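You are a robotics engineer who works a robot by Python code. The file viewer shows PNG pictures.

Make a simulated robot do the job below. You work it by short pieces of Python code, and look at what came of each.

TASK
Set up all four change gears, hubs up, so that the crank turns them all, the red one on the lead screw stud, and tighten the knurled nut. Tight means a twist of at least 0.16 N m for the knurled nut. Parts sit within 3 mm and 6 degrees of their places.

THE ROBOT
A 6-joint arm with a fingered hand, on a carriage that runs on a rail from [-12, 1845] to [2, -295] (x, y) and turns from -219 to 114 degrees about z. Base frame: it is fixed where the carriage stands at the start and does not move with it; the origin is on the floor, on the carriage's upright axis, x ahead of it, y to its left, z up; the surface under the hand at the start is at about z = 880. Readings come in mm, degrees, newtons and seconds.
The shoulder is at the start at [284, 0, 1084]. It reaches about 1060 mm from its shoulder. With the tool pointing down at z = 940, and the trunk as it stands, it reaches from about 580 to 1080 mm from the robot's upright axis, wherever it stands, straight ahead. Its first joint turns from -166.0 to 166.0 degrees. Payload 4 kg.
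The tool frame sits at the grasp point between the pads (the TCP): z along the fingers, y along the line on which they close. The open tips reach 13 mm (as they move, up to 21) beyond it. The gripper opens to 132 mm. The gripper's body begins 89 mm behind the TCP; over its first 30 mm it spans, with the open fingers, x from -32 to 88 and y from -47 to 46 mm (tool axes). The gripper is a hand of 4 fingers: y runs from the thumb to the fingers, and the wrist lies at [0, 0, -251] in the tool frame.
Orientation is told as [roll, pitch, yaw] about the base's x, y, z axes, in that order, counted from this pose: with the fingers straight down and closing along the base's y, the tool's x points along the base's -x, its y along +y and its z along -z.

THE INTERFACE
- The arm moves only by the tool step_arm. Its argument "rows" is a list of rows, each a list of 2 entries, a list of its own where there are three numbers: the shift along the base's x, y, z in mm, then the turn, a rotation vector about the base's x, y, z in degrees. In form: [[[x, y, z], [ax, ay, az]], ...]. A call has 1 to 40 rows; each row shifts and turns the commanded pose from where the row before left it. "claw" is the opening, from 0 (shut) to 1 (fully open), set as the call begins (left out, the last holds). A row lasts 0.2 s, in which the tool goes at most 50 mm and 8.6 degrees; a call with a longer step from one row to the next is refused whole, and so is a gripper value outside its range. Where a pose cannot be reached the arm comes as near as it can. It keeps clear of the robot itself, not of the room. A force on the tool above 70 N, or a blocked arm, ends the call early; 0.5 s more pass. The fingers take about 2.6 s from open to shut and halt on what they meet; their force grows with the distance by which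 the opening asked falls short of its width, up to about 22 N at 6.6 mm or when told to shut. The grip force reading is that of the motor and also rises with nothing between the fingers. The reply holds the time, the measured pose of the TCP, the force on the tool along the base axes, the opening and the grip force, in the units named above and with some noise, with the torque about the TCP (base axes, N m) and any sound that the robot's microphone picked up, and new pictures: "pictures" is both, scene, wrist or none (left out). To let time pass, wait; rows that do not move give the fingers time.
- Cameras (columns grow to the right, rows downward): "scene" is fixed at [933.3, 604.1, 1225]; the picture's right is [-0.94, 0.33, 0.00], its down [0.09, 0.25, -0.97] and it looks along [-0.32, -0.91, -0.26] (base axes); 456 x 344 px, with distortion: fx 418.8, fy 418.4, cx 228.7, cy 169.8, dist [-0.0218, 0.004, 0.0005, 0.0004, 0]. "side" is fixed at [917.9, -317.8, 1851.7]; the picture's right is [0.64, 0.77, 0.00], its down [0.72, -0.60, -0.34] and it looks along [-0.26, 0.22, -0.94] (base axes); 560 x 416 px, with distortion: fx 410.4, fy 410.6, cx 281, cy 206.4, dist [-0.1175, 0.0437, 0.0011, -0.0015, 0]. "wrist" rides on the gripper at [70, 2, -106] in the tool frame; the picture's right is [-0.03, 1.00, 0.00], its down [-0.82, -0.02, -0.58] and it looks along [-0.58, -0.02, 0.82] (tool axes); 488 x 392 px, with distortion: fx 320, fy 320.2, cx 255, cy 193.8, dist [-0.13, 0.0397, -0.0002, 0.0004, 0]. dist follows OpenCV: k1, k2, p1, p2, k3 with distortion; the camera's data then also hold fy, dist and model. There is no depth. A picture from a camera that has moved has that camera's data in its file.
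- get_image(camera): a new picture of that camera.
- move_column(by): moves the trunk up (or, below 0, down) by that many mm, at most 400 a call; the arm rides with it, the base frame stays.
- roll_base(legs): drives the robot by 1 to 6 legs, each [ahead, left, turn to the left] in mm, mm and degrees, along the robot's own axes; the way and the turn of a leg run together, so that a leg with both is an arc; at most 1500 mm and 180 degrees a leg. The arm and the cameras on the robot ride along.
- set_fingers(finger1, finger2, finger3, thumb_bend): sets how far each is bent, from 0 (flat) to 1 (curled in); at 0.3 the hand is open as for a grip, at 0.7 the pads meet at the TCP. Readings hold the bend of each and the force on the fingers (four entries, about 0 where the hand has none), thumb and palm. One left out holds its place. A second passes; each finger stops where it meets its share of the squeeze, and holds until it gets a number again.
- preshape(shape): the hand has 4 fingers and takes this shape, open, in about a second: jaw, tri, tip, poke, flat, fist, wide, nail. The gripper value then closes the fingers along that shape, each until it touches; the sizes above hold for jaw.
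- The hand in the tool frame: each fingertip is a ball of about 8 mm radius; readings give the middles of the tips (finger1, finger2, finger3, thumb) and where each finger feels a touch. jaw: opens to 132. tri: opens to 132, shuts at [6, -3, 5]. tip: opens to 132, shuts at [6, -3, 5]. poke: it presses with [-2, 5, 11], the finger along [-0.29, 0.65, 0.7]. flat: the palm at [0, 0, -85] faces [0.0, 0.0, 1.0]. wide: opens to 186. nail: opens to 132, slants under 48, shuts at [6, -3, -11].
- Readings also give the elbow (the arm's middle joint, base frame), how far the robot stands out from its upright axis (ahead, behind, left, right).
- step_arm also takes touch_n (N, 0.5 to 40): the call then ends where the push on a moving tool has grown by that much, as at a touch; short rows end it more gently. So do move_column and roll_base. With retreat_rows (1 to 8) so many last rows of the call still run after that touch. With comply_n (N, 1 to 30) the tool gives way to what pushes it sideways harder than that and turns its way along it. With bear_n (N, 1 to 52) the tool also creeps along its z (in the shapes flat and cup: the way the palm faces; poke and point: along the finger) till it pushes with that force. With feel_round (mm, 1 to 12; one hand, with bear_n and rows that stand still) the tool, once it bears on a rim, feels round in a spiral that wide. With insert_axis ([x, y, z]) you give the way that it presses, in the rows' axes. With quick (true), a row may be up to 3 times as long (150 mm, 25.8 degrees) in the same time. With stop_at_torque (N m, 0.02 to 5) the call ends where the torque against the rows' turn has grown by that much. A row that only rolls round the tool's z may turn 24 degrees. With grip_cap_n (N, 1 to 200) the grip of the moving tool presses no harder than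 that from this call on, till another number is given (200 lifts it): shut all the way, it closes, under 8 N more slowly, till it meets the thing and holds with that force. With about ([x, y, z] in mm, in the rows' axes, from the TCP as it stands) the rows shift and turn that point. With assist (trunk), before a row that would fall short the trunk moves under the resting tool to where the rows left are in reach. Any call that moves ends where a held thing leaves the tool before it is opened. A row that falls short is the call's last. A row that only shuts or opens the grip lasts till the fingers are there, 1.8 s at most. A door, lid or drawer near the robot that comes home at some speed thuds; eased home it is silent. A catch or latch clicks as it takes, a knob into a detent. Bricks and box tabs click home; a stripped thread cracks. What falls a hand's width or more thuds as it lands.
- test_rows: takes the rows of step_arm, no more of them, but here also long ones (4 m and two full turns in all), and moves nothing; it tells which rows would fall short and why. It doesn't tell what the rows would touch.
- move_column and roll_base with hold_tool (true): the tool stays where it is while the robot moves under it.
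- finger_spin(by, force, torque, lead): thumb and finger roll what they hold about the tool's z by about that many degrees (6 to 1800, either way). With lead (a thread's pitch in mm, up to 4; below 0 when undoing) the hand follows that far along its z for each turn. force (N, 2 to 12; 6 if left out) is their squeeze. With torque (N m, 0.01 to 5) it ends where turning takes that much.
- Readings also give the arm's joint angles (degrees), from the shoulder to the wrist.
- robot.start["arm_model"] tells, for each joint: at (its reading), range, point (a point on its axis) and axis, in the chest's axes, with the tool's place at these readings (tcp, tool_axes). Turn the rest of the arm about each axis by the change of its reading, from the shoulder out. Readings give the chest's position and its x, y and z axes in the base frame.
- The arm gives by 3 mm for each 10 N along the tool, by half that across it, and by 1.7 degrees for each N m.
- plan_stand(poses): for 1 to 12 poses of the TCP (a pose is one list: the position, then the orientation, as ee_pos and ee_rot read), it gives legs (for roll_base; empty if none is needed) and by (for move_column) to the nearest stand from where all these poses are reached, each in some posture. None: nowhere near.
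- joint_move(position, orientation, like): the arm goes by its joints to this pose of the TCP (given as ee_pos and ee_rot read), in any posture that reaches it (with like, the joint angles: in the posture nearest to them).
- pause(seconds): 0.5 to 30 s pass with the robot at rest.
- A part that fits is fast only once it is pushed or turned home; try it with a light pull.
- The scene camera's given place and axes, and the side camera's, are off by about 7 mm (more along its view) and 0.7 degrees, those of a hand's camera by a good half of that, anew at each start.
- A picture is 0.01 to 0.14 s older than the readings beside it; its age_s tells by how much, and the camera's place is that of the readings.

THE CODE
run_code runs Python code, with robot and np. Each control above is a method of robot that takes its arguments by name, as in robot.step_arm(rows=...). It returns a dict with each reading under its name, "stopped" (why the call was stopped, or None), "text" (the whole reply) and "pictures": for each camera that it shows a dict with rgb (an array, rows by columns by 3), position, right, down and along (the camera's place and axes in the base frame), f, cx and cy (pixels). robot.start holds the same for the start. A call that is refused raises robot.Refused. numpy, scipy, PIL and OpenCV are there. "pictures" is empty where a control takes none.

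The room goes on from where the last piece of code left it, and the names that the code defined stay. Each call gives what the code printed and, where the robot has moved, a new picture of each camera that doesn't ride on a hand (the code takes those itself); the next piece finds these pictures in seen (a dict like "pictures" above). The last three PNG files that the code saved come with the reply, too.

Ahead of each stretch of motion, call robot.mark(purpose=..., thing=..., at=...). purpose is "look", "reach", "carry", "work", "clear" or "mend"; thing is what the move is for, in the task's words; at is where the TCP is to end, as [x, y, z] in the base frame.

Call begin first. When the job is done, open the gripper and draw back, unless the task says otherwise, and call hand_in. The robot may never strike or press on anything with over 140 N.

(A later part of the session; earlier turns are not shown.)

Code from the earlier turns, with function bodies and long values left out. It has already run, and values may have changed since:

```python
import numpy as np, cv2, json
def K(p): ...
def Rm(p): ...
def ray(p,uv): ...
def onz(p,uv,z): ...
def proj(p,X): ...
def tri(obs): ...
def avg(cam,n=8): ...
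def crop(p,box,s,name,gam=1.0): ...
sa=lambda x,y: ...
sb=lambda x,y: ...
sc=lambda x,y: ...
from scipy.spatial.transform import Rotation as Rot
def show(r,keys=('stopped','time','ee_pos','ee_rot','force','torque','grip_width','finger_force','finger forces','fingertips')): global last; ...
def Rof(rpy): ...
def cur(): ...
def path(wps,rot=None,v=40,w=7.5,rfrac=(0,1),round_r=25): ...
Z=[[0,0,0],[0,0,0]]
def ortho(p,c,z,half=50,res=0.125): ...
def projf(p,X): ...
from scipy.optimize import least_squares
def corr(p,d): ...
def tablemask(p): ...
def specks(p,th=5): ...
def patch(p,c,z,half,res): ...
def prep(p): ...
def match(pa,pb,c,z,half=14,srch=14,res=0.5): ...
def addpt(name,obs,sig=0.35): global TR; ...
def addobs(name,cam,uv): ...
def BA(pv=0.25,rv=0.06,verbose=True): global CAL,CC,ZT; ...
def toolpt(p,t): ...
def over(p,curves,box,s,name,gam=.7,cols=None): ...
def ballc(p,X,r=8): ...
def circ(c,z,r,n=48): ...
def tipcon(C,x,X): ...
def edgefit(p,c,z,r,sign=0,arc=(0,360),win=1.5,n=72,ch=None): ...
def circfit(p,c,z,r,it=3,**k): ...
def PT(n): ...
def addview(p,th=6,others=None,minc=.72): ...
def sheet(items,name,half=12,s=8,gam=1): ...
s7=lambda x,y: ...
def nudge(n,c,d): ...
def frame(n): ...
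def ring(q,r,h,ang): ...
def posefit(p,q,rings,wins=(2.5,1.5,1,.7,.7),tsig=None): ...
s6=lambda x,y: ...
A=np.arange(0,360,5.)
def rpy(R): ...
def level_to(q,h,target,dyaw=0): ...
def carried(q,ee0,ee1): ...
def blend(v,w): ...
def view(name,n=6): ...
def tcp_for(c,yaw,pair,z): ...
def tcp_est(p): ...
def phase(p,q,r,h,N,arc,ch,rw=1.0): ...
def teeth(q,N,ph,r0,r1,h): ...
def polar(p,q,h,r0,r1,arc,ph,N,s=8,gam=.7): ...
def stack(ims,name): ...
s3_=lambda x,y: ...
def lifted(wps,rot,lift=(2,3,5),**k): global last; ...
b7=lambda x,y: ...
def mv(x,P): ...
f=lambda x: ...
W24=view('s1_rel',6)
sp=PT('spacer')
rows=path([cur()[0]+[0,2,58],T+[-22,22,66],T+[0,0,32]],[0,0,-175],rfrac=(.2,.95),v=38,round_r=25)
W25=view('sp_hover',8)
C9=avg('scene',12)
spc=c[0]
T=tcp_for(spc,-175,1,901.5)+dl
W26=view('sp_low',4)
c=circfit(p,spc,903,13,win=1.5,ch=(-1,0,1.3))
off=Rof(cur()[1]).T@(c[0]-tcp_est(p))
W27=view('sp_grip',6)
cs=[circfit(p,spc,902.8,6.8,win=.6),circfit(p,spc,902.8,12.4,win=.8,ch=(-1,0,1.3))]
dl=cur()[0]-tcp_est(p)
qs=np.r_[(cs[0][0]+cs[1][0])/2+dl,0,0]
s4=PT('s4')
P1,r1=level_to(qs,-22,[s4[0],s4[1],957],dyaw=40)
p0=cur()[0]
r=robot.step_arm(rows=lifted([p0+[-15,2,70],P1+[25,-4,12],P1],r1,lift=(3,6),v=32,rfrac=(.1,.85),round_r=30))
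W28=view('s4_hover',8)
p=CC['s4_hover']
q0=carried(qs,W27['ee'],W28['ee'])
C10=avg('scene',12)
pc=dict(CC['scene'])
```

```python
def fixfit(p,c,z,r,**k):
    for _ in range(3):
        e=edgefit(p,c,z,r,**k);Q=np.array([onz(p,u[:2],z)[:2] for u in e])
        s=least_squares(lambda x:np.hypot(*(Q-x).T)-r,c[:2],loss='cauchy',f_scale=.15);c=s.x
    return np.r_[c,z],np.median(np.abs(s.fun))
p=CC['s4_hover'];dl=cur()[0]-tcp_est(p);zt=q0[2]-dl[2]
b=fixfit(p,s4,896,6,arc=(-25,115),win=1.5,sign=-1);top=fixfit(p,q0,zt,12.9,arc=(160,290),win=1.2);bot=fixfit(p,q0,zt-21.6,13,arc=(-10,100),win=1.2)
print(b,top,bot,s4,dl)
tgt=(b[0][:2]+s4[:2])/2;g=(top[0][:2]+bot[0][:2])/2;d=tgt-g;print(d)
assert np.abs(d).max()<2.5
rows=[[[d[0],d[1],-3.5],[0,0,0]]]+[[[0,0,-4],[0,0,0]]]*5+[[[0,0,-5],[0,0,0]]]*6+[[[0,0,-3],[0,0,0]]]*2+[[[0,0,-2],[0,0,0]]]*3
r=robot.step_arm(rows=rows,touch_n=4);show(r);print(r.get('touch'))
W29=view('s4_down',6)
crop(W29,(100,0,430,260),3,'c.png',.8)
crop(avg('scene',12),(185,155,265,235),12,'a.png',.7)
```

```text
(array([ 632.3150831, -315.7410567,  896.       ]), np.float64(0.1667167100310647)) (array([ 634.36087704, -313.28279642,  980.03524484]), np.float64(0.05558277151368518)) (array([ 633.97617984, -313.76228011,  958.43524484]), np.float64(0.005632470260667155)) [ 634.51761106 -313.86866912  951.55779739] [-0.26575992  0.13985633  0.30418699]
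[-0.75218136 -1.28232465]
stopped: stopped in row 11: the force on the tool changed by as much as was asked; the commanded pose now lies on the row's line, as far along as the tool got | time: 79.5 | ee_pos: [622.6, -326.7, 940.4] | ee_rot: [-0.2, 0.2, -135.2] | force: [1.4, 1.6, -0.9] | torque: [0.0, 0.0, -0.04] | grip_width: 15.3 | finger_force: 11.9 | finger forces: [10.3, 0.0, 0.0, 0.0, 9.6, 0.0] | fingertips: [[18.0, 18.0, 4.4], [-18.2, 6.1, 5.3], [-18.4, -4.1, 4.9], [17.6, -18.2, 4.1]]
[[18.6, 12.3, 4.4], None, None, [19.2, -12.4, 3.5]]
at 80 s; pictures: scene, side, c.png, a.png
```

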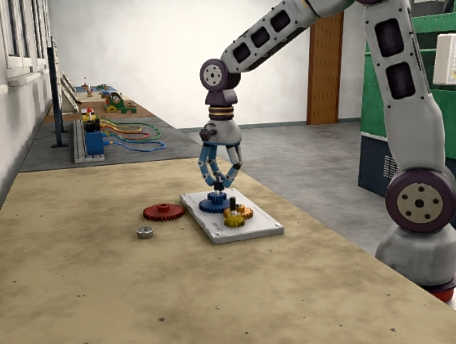

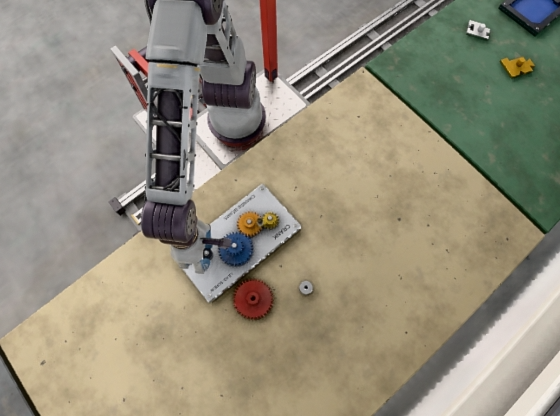

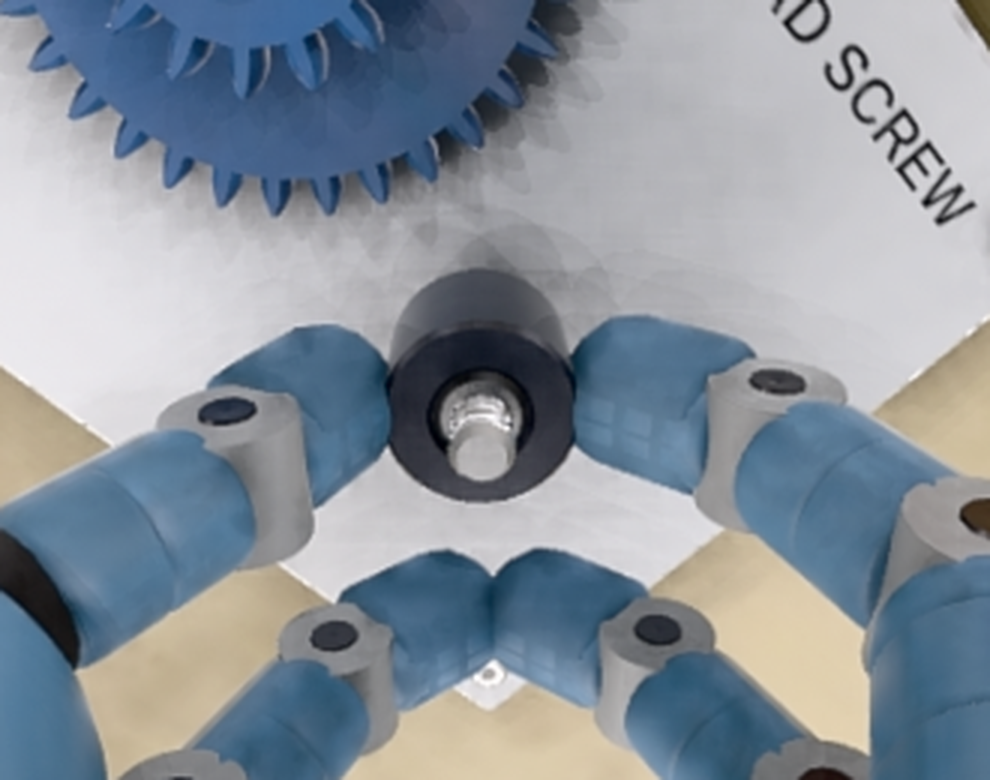

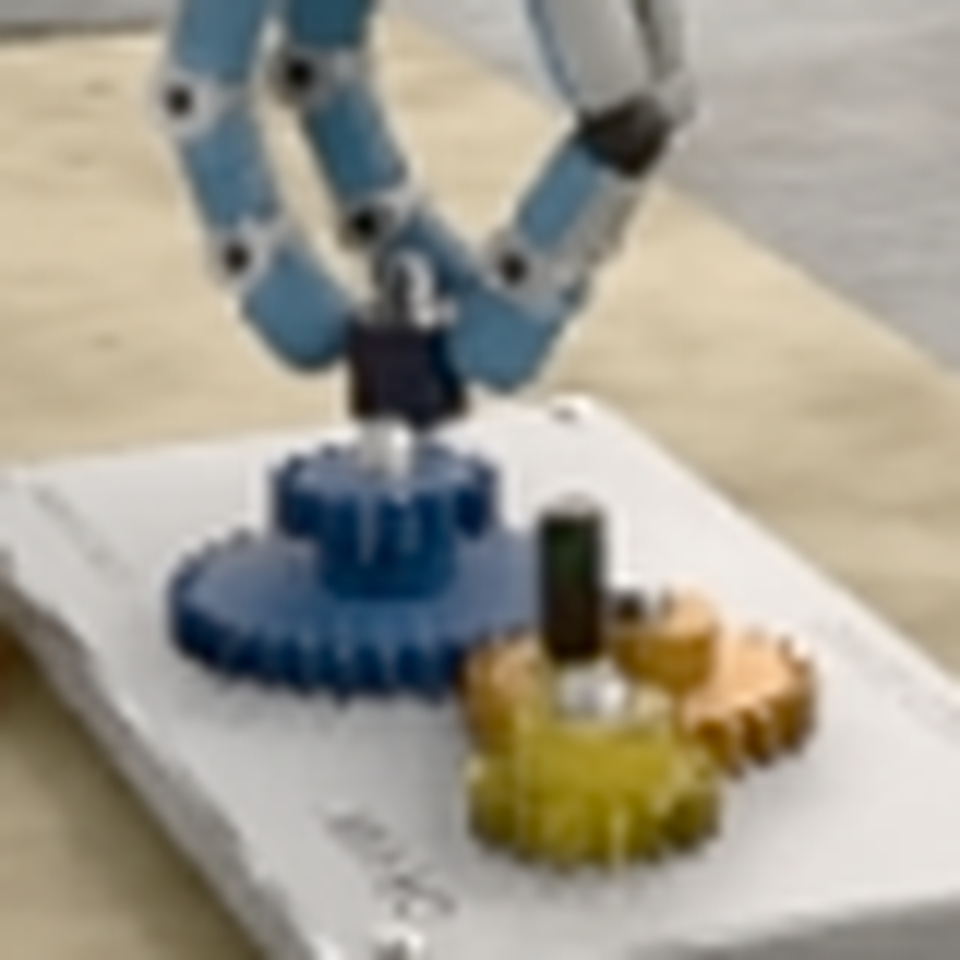

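```python
rows=[[[.6,.7,-2],[0,0,0]]]+[[[0,0,-4.5],[0,0,0]]]*4+[[[0,0,-2],[0,0,0]]]*3
r=robot.step_arm(rows=rows,touch_n=6);show(r);print(r.get('touch'))
W30=view('s4_down2',6)
crop(W30,(100,0,430,260),3,'c.png',.8)
addview(W29);addview(W30)
p=CC['s4_down'];c=circfit(p,onz(p,s3_(480,453),951.6),951.6,3.6,win=1);print(c)
p=CC['s4_down2']
over(p,[circ(s4,951.6,3.6),circ(s4,942,6),circ(s4,918,13)],(200,80,340,220),7,'b.png',.9)
```

```text
stopped: stopped in row 8: the force on the tool changed by as much as was asked; the commanded pose now lies on the row's line, as far along as the tool got | time: 82.1 | ee_pos: [622.6, -327.7, 916.4] | ee_rot: [-0.2, 0.3, -135.2] | force: [-0.1, 0.2, 1.8] | torque: [0.03, -0.01, 0.0] | grip_width: 15.4 | finger_force: 12.2 | finger forces: [10.5, 0.0, 0.0, 0.0, 10.8, 0.0] | fingertips: [[18.0, 18.0, 4.4], [-18.2, 6.1, 5.3], [-18.4, -4.1, 4.9], [18.1, -18.4, 4.0]]
[[17.9, 12.4, 3.8], None, None, [19.2, -12.5, 3.4]]
s4_down 1 tracks
s4_down2 1 tracks
(array([ 634.81184517, -313.37100272,  951.6       ]), np.float64(4.084714870800089), np.float64(0.07666619675565833))
at 82 s; pictures: scene, side, c.png, b.png
```

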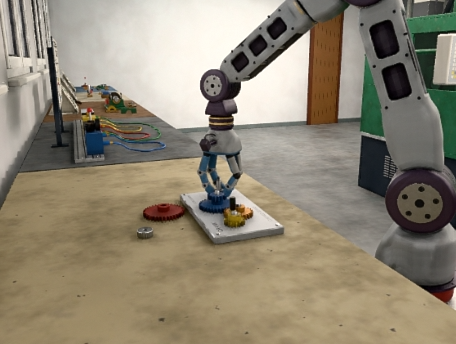

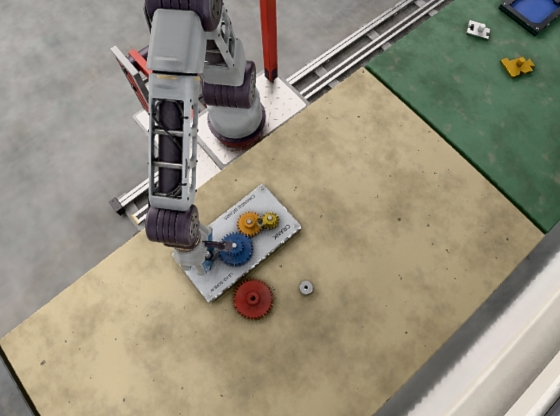

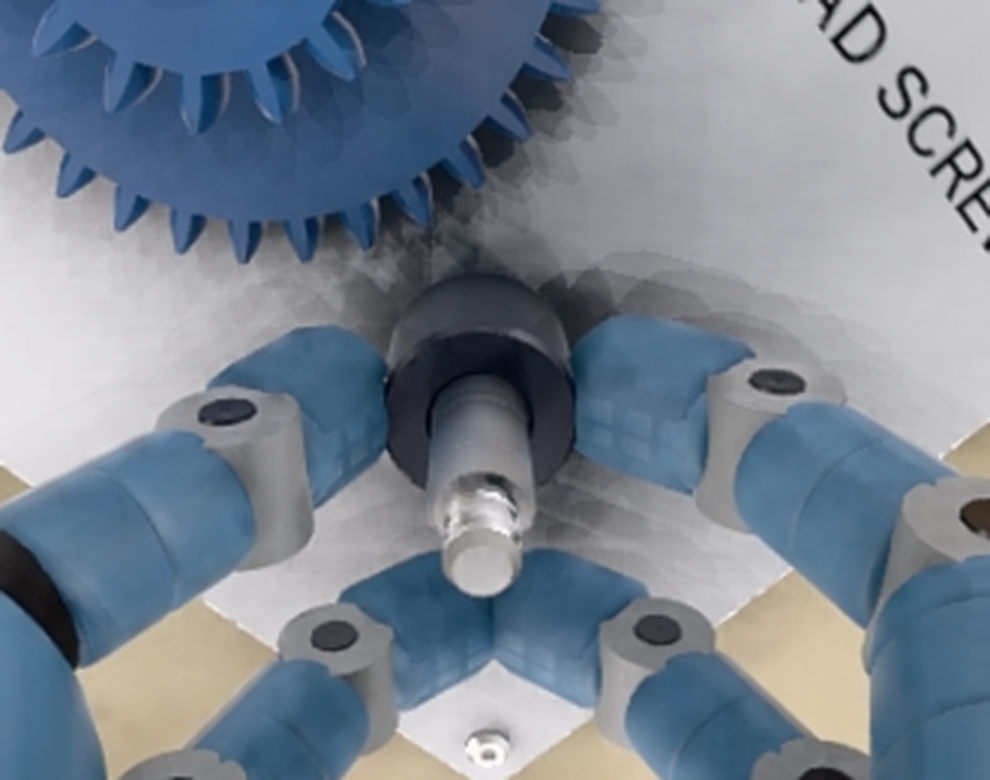

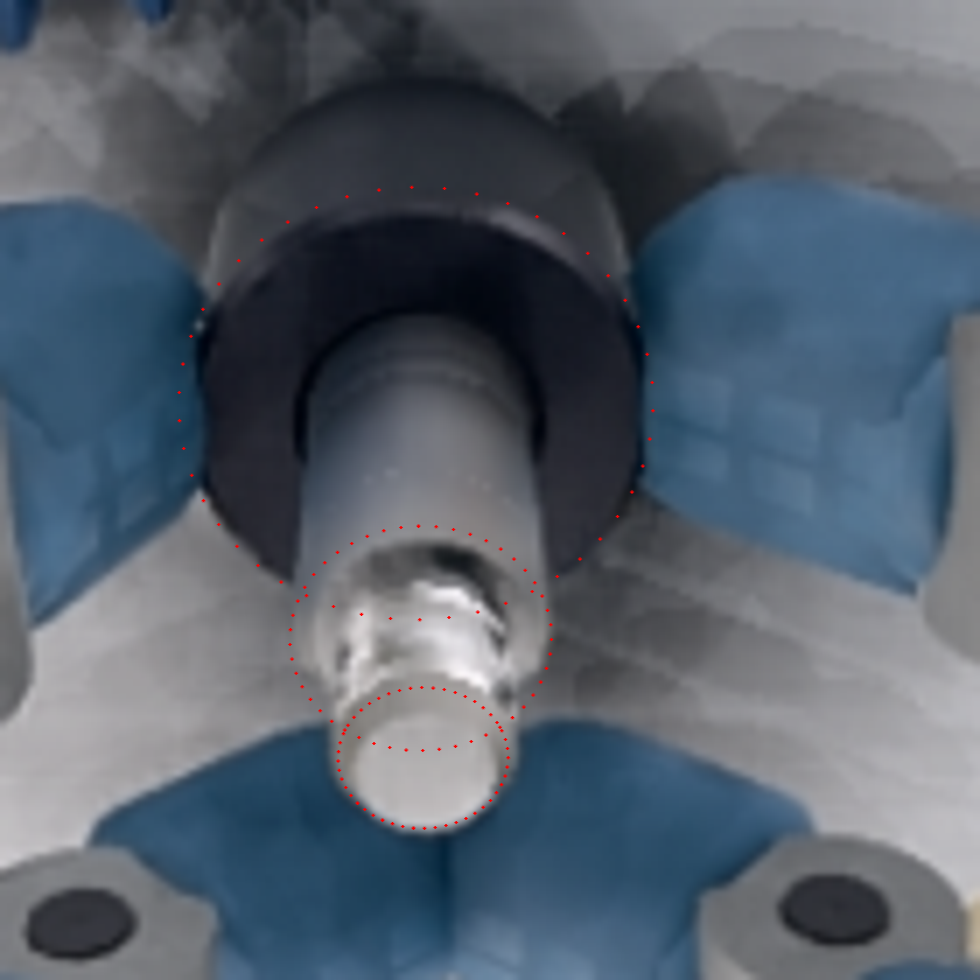

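```python
b7b=lambda x,y:(200+(x+.5)/7-.5,80+(y+.5)/7-.5)
addobs('s4','s4_down2',b7b(426,772));addobs('s4','s4_down',s3_(480,457));addobs('sc3','s4_down2',s3_(488,749));addobs('sc3','s4_down',s3_(489,674));addobs('sc4','s4_hover',sc(821,122))
robot.mark(purpose='clear',thing='spacer',at=[623,-327,975])
r=robot.step_arm(rows=[Z],claw=0.28);show(r)
rd=PT('red');T=tcp_for(rd,-135,1,904)
robot.mark(purpose='reach',thing='red change gear',at=T.tolist())
r=robot.step_arm(rows=path([cur()[0]+[0,0,70],T+[-20,-2,72],T+[0,0,26]],[0,0,-135],v=30,round_r=16));show(r)
W31=view('red_hover',8);addview(W31);p=CC['red_hover']
c=circfit(p,rd,902.6,13.8,win=1.5);print(c,circfit(p,c[0],902.6,6.5,win=1),circfit(p,c[0],890.9,41.6,win=1.2,arc=(-30,120)))
crop(W31,(0,0,488,392),2,'c.png',.8)
C11=avg('scene',12);crop(C11,(185,160,265,235),12,'a.png',.7)
```

```text
stopped: None | time: 83.8 | ee_pos: [622.1, -326.9, 915.6] | ee_rot: [-0.2, 0.3, -135.2] | force: [0.3, -0.1, -0.3] | torque: [0.01, 0.0, 0.02] | grip_width: 39.4 | finger_force: 0.1 | finger forces: [0.0, 0.0, 0.0, 0.0, 0.1, 0.0] | fingertips: [[17.9, 27.0, 5.5], [-18.4, 25.6, 5.2], [-18.5, -26.4, 4.8], [18.5, -27.0, 5.4]]
stopped: None | time: 86.3 | ee_pos: [761.7, -309.3, 930.4] | ee_rot: [0.3, -0.2, -134.8] | force: [0.4, -0.3, -1.1] | torque: [0.01, 0.04, -0.02] | grip_width: 39.2 | finger_force: 0.0 | finger forces: [0.0, 0.0, 0.0, 0.0, 0.0, 0.0] | fingertips: [[17.9, 27.0, 5.5], [-18.4, 25.6, 5.2], [-18.5, -26.4, 4.8], [18.5, -27.0, 5.4]]
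red_hover 7 tracks
(array([ 774.83405286, -295.11074002,  902.6       ]), np.float64(13.857606149464404), np.float64(0.07929935881640837)) (array([ 774.86279429, -295.12137138,  902.6       ]), np.float64(6.086504758006527), np.float64(0.04943841525987569)) (array([ 774.78650467, -295.27268722,  890.9       ]), np.float64(41.53659082981672), np.float64(0.05930937182904472))
at 86 s; pictures: scene, side, c.png, a.png
```

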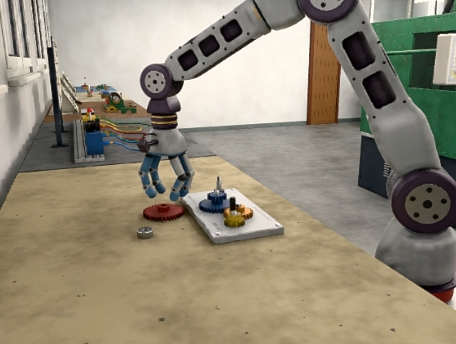

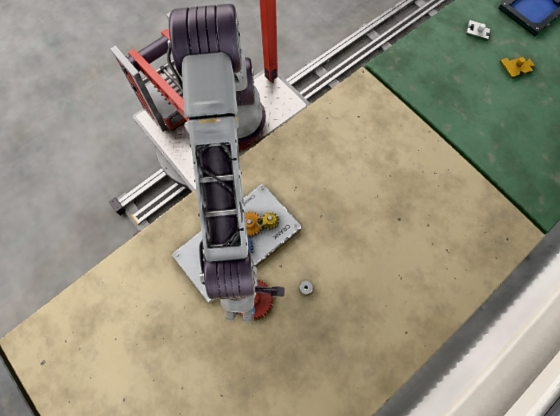

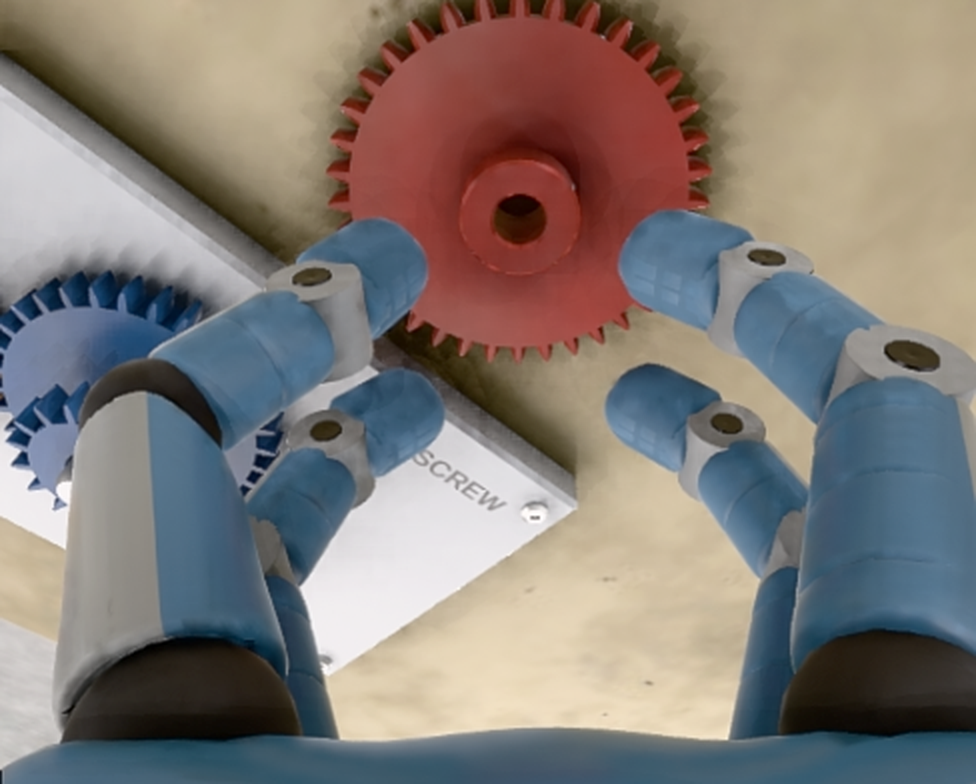

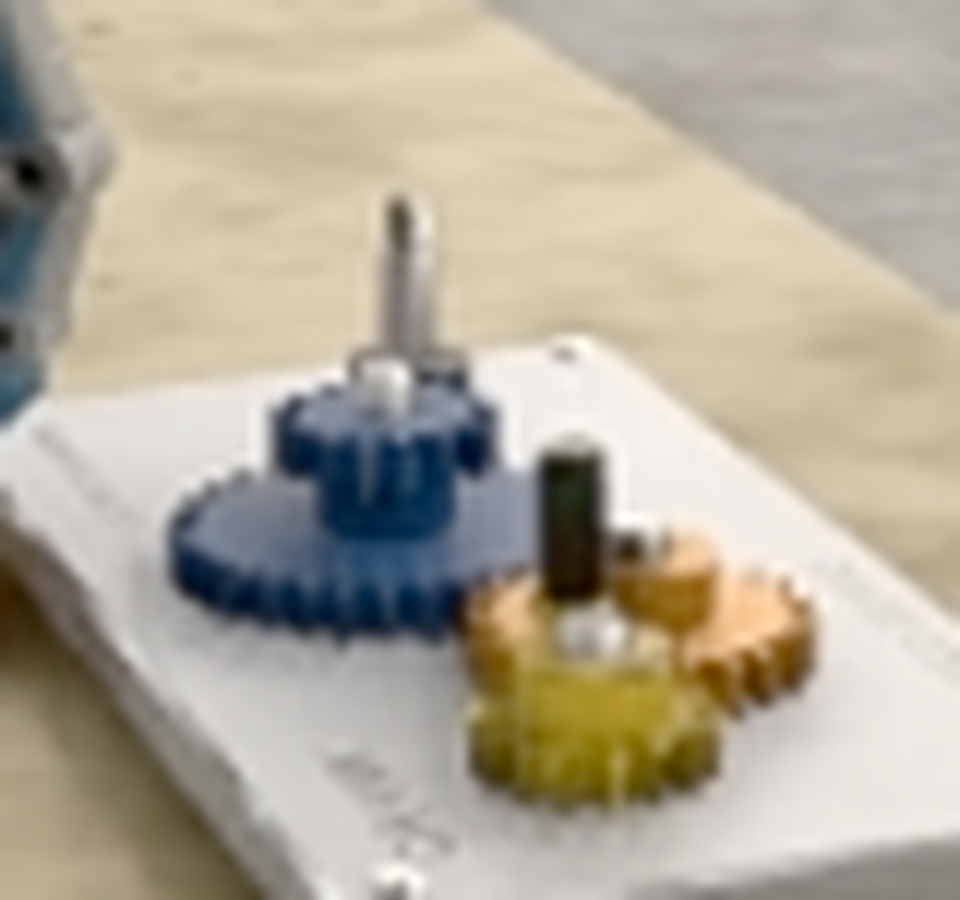

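```python
rc=np.array([774.85,-295.15,902.6]);dl=cur()[0]-tcp_est(p);T=tcp_for(rc,-135,1,905.0)+dl*[1,1,0];print(T,dl)
r=robot.step_arm(rows=path([T+[0,0,14],T],[0,0,-135],v=9,rfrac=(0,.5),round_r=5),claw=0.25);show(r);print(r.get('touch'))
W32=view('red_low',4);p=corr(W32,CAL);c=circfit(p,rc,902.6,13.8,win=1.5);off=Rof(cur()[1]).T@(c[0]-tcp_est(p));print(c,off)
if abs(off[0]-18)<1.6 and abs(off[1])<2.5 and c[2]<.25:
    dz=float(np.clip(cur()[0][2]-903.6,0,2.5))
    r=robot.step_arm(rows=[Z,[[0,0,-dz/2],[0,0,0]],[[0,0,-dz/2],[0,0,0]]]+[Z]*6,claw=0.0,grip_cap_n=21);show(r);print(r.get('touch'))
W33=view('red_grip',6);crop(W33,(130,0,400,260),4,'c.png',.7)
```

```text
[ 761.87753175 -308.7043032   905.        ] [-0.24454619 -0.82638114  0.2657868 ]
stopped: None | time: 87.5 | ee_pos: [762.3, -308.8, 904.9] | ee_rot: [-0.5, 0.0, -135.3] | force: [0.6, -0.6, -0.3] | torque: [-0.02, -0.01, 0.0] | grip_width: 32.6 | finger_force: 0.2 | finger forces: [0.1, 0.1, 0.0, 0.0, 0.1, 0.1] | fingertips: [[17.9, 25.3, 4.6], [-17.8, 24.6, 4.8], [-17.4, -23.0, 4.3], [18.3, -24.0, 4.6]]
None
(array([ 775.67619431, -294.61424149,  902.6       ]), np.float64(13.623816538904041), np.float64(0.16753433263534667)) [18.91661454 -0.24164226  2.02939565]
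stopped: None | time: 89.9 | ee_pos: [762.4, -308.8, 904.6] | ee_rot: [-0.5, 0.1, -135.3] | force: [0.1, 0.7, 0.2] | torque: [0.02, -0.01, 0.02] | grip_width: 14.7 | finger_force: 20.6 | finger forces: [18.6, 0.0, 0.0, 0.1, 19.1, 0.1] | fingertips: [[17.7, 17.7, 5.2], [-18.2, 5.6, 4.3], [-18.4, -3.1, 3.9], [17.6, -17.9, 5.0]]
[[17.7, 12.9, 5.4], None, None, [18.0, -14.2, 5.4]]
at 90 s; pictures: scene, side, c.png
```

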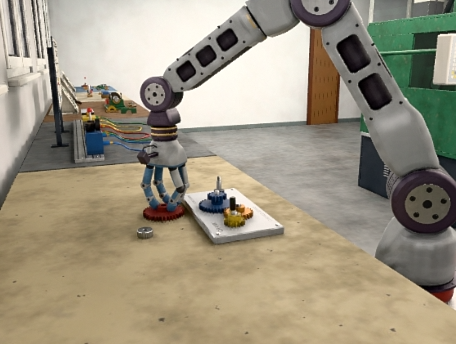

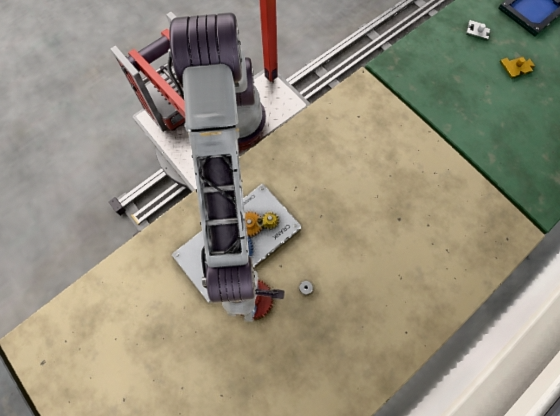

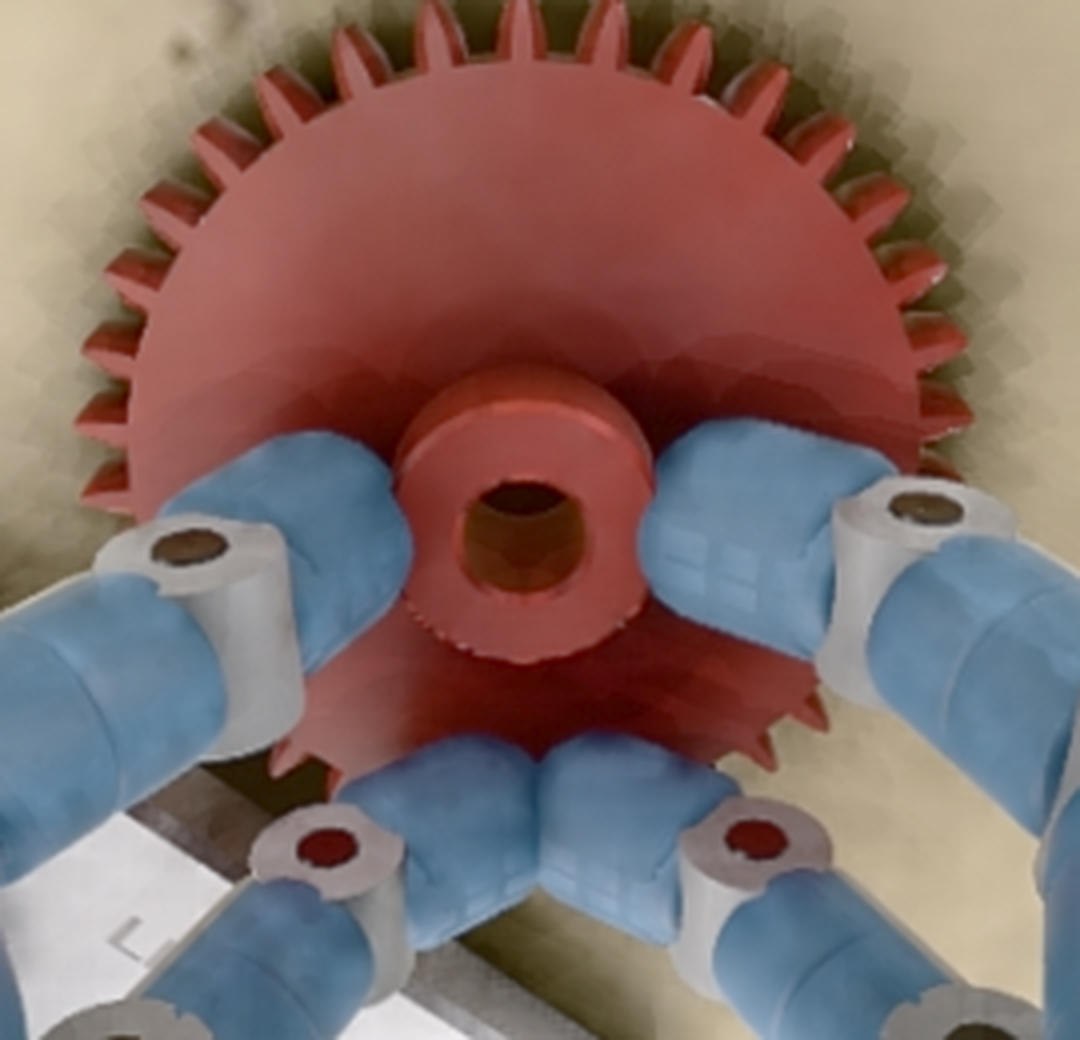

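```python
addobs('red','red_hover',projf(CC['red_hover'],rc)[0]);addobs('sc4','red_hover',sc(535,515))
x=BA(pv=.6,rv=.05,verbose=False);print(CAL.round(2),ZT,{k:PT(k).round(1) for k in('s1','s2','s3','s4','red','nut')})
p=corr(W33,CAL);dl=cur()[0]-tcp_est(p)
cs=[circfit(p,rc,902.6,6.1,win=1.2),circfit(p,rc,902.3,13.8,win=1.2),circfit(p,rc,890.9,41.55,win=1.2,arc=(-35,125))];print(cs,dl)
qr=np.r_[np.mean([c[0][:2] for c in cs],0),902.6,0,0];qd=np.r_[cs[2][0][:2],902.6,0,0]
pr=phase(p,qd,43,-11.7,36,(-30,120),(1,-1,0),rw=.7);print(pr)
ims=[polar(p,qd,-11.7,37,51,(-35,125),pr[0],36,s=6)]
for nm in('s4_down','s4_down2'):
    pp=CC[nm];cb=fixfit(pp,PT('s3'),928,16.6,arc=(180,290),win=1.5);print(cb)
    ims.append(polar(pp,np.r_[cb[0],0,0],0,13,26,(160,310),16.2,16,s=6))
stack(ims,'a.png')
```

```text
[-3.91  1.65 -6.11  0.21 -0.3   0.14] 880.9493932261682 {'s1': array([ 656.3, -145.4,  923.3]), 's2': array([ 631.7, -189.3,  923.3]), 's3': array([ 658.8, -253.6,  936.8]), 's4': array([ 634.3, -313.9,  951.6]), 'red': array([ 774.9, -295.3,  902.2]), 'nut': array([ 834.2, -184.5,  894.4])}
[(array([ 775.43372337, -294.98235036,  902.6       ]), np.float64(6.1108472911033305), np.float64(0.06163962638944742)), (array([ 775.39794576, -295.05885023,  902.3       ]), np.float64(13.87159067704115), np.float64(0.11138790309434654)), (array([ 775.29286057, -295.18130304,  890.9       ]), np.float64(41.78021379227433), np.float64(0.062130509839693815))] [-0.13086071 -0.79216521  0.32310525]
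(np.float64(4.314150787679737), np.float64(0.4728276525544023))
(array([ 658.78582561, -253.45381474,  928.        ]), np.float64(0.08399490358561934))
(array([ 658.60702198, -253.492917  ,  928.        ]), np.float64(0.07745431258667068))
at 90 s; pictures: a.png
```

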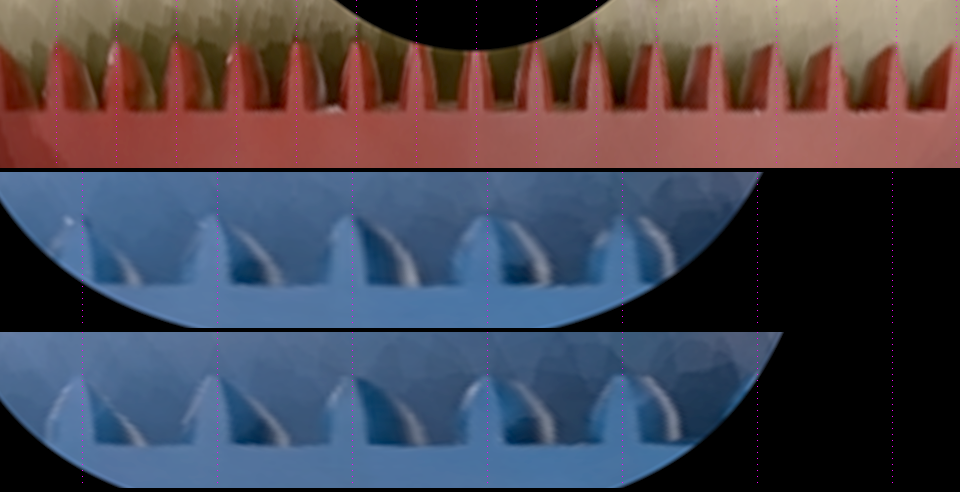

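```python
s4=PT('s4');qr2=qr.copy();qr2[:3]+=dl
P1,r1=level_to(qr2,-21.7,[s4[0],s4[1],957],dyaw=41.7);print(P1,r1)
robot.mark(purpose='carry',thing='red change gear',at=(P1-[0,0,39]).tolist())
p0=cur()[0]
r=robot.step_arm(rows=lifted([p0+[-3,0,84],P1+[14,1,9],P1],r1,lift=(1.5,2.5,4,6),v=20,w=5,rfrac=(.2,.9),round_r=28));show(r);print(r.get('touch'))
W34=view('s4_hover_red',8);addview(W34);p=CC['s4_hover_red']
q0=carried(qr2,W33['ee'],W34['ee']);print(q0)
crop(W34,(130,0,400,260),4,'c.png',.7)
C12=avg('scene',12);pc=dict(CC['scene']);pc['rgb']=C12['rgb']
over(pc,[ring(q0,45,-12,A),ring(q0,45,-22,A),circ(s4,951.6,3.5)],(180,140,260,220),12,'a.png',.7)
```

```text
[ 633.36282694 -332.11954817  980.37689475] [ -0.5   0.1 -93.6]
stopped: None | time: 93.6 | ee_pos: [633.7, -331.4, 977.8] | ee_rot: [-0.1, -0.1, -93.6] | force: [0.9, 0.6, -4.1] | torque: [-0.07, 0.05, 0.02] | grip_width: 14.6 | finger_force: 20.6 | finger forces: [18.4, 0.0, 0.0, 0.0, 18.4, 0.1] | fingertips: [[17.7, 17.7, 5.2], [-18.2, 5.6, 4.3], [-18.4, -3.1, 3.9], [17.6, -17.9, 5.0]]
[[17.9, 12.8, 5.2], None, None, [17.9, -14.0, 5.4]]
s4_hover_red 21 tracks
[ 6.34697475e+02 -3.13205727e+02  9.76058424e+02 -6.74850219e-03
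  3.92219673e-03]
at 94 s; pictures: scene, side, c.png, a.png
```

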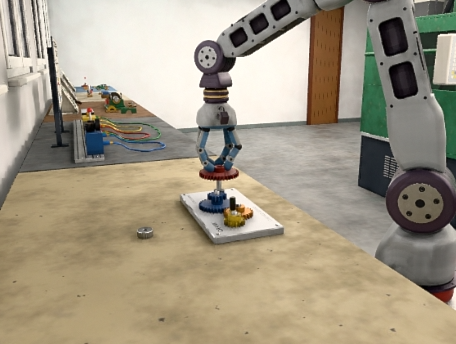

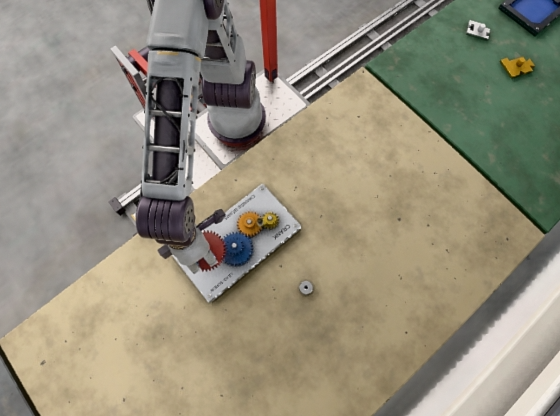

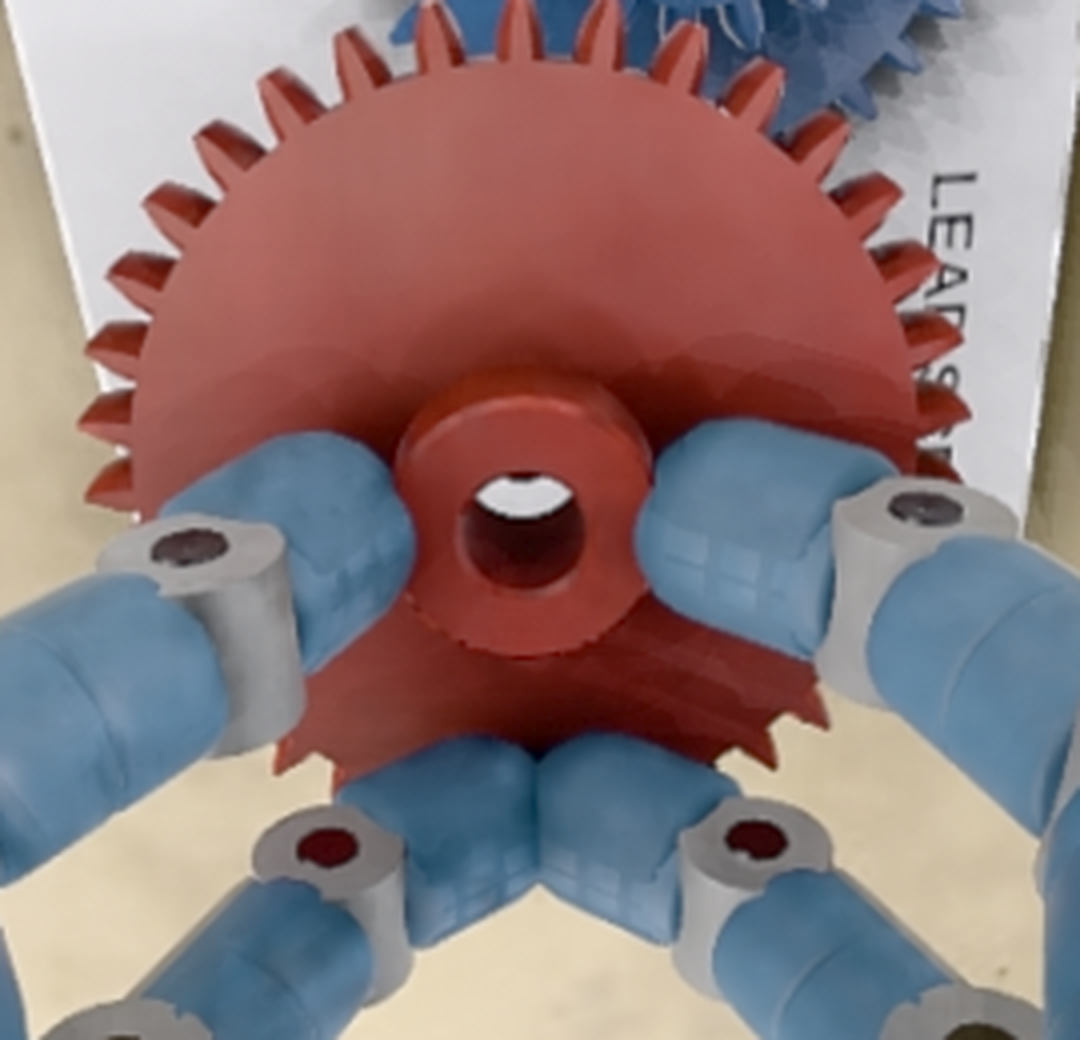

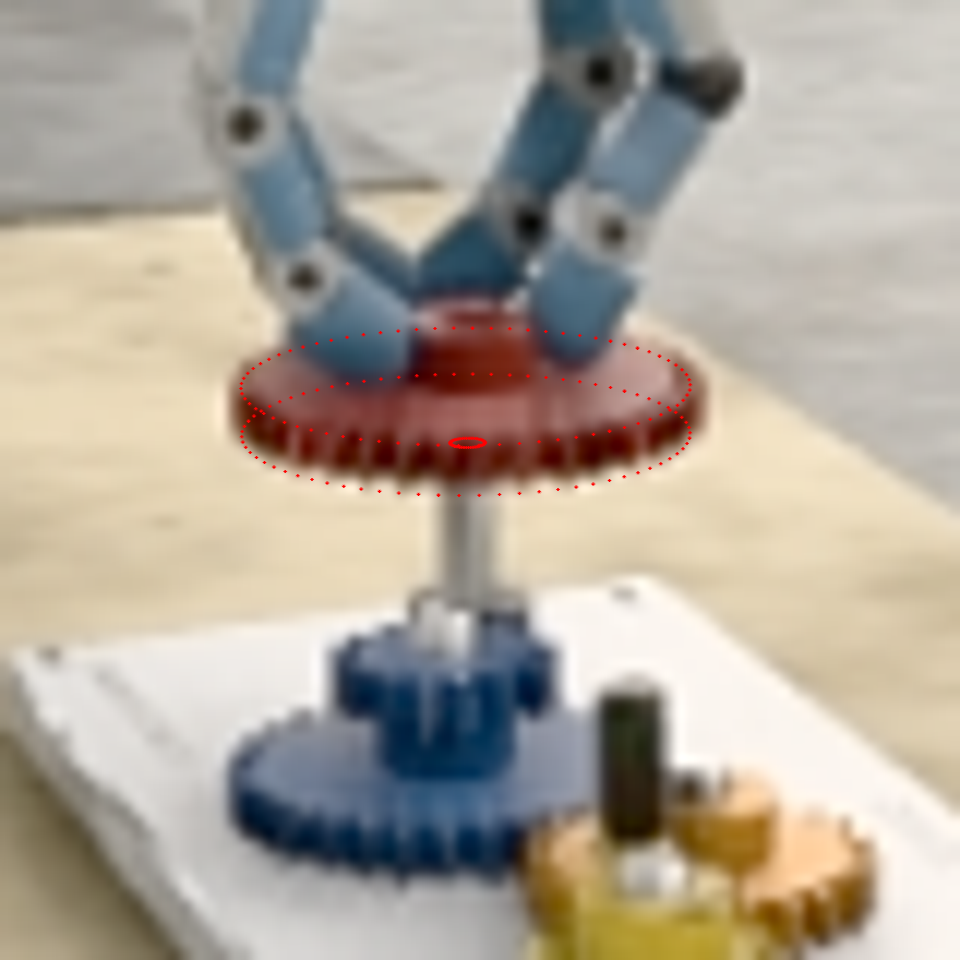

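```python
x=BA(pv=.6,rv=.05,verbose=False);s4=PT('s4');print(s4)
RR=[(6.1,0,(0,360),0),(13.85,-.3,(-10,100),0),(13.85,-.3,(170,280),0),(41.7,-11.7,(-35,125),0)]
pa=corr(W33,CAL);qa,e,n=posefit(pa,qr,RR,wins=(1,.7,.5,.5));print(qa.round(3),e,n)
p=CC['s4_hover_red'];dl=cur()[0]-tcp_est(p)
RRb=[(r_,h,(a[0]+41.7,a[1]+41.7),s) for r_,h,a,s in RR]
q0c=q0.copy();q0c[:3]-=dl
qb_,e,n=posefit(p,q0c,RRb,wins=(1.5,1,.7,.5,.5));print(qb_.round(3),e,n,dl)
# take out the bias that the same fit shows on the gear lying flat
bias=qa-qr;Rz=Rot.from_euler('z',41.7,degrees=True).as_matrix()
qn=qb_-np.r_[Rz@bias[:3],Rz[:2,:2]@bias[3:]];print(qn.round(3),'bottom',ring(qn,0,-21.7,np.zeros(1)))
over(p,[ring(qn,6.1,0,A),ring(qn,13.85,-.3,A),ring(qn,41.7,-11.7,A),ring(qn,6.2,-21.7,A),circ(s4,951.6,3.3)],(130,0,400,260),4,'c.png',.7,cols=[(255,255,0)]*4+[(0,255,0)])
print(phase(p,qn,43,-11.7,36,(10,160),(1,-1,0),rw=.7))
```

```text
[ 634.33199554 -313.91613229  951.57360703]
[ 7.75462e+02 -2.94910e+02  9.02906e+02  5.00000e-03  9.00000e-03] 0.05163396090296857 201
[ 6.34325e+02 -3.12659e+02  9.76302e+02 -6.00000e-03  1.70000e-02] 0.075923463972007 200 [ 0.20273805 -0.47159189 -1.38604164]
[ 6.34370e+02 -3.12840e+02  9.75996e+02 -4.00000e-03  8.00000e-03] bottom [[ 634.44951216 -313.00418438  954.29664436]]
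(np.float64(6.308687584373431), np.float64(0.48927061232165914))
at 94 s; pictures: c.png
```

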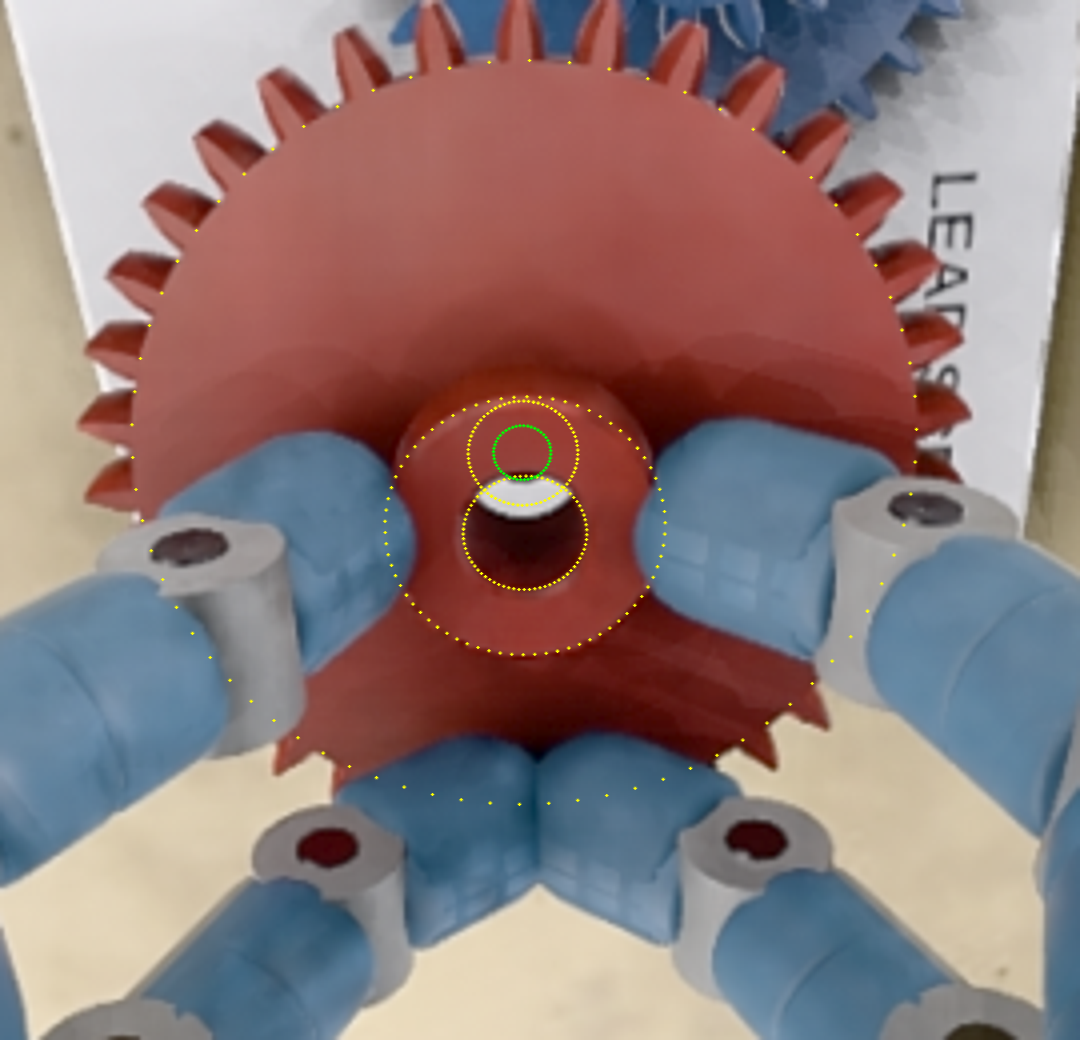

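```python
rows=[[[-.1,-.7,-2],[0.4,0.2,-.2]]]+[[[0,0,-3.5],[0,0,0]]]*8+[[[0,0,-2.5],[0,0,0]]]*2+[[[0,0,-1.7],[0,0,0]]]*3
r=robot.step_arm(rows=rows,touch_n=7);show(r);print(r.get('touch'))
W35=view('red_down',6)
crop(W35,(110,0,440,260),3,'c.png',.7)
crop(avg('scene',12),(180,155,260,235),12,'a.png',.7)
```

```text
stopped: stopped in row 14: the force on the tool changed by as much as was asked; the commanded pose now lies on the row's line, as far along as the tool got | time: 97.3 | ee_pos: [634.2, -332.4, 942.4] | ee_rot: [-0.5, 0.4, -93.6] | force: [1.1, -1.1, -0.8] | torque: [-0.03, -0.03, -0.02] | grip_width: 14.6 | finger_force: 20.7 | finger forces: [19.3, 0.1, 0.1, 0.1, 19.5, 0.1] | fingertips: [[17.7, 17.7, 5.2], [-18.2, 5.6, 4.3], [-18.4, -3.1, 3.9], [17.6, -17.9, 5.0]]
[[17.9, 14.2, 4.7], None, None, [18.0, -13.4, 5.3]]
at 97 s; pictures: scene, side, c.png, a.png
```

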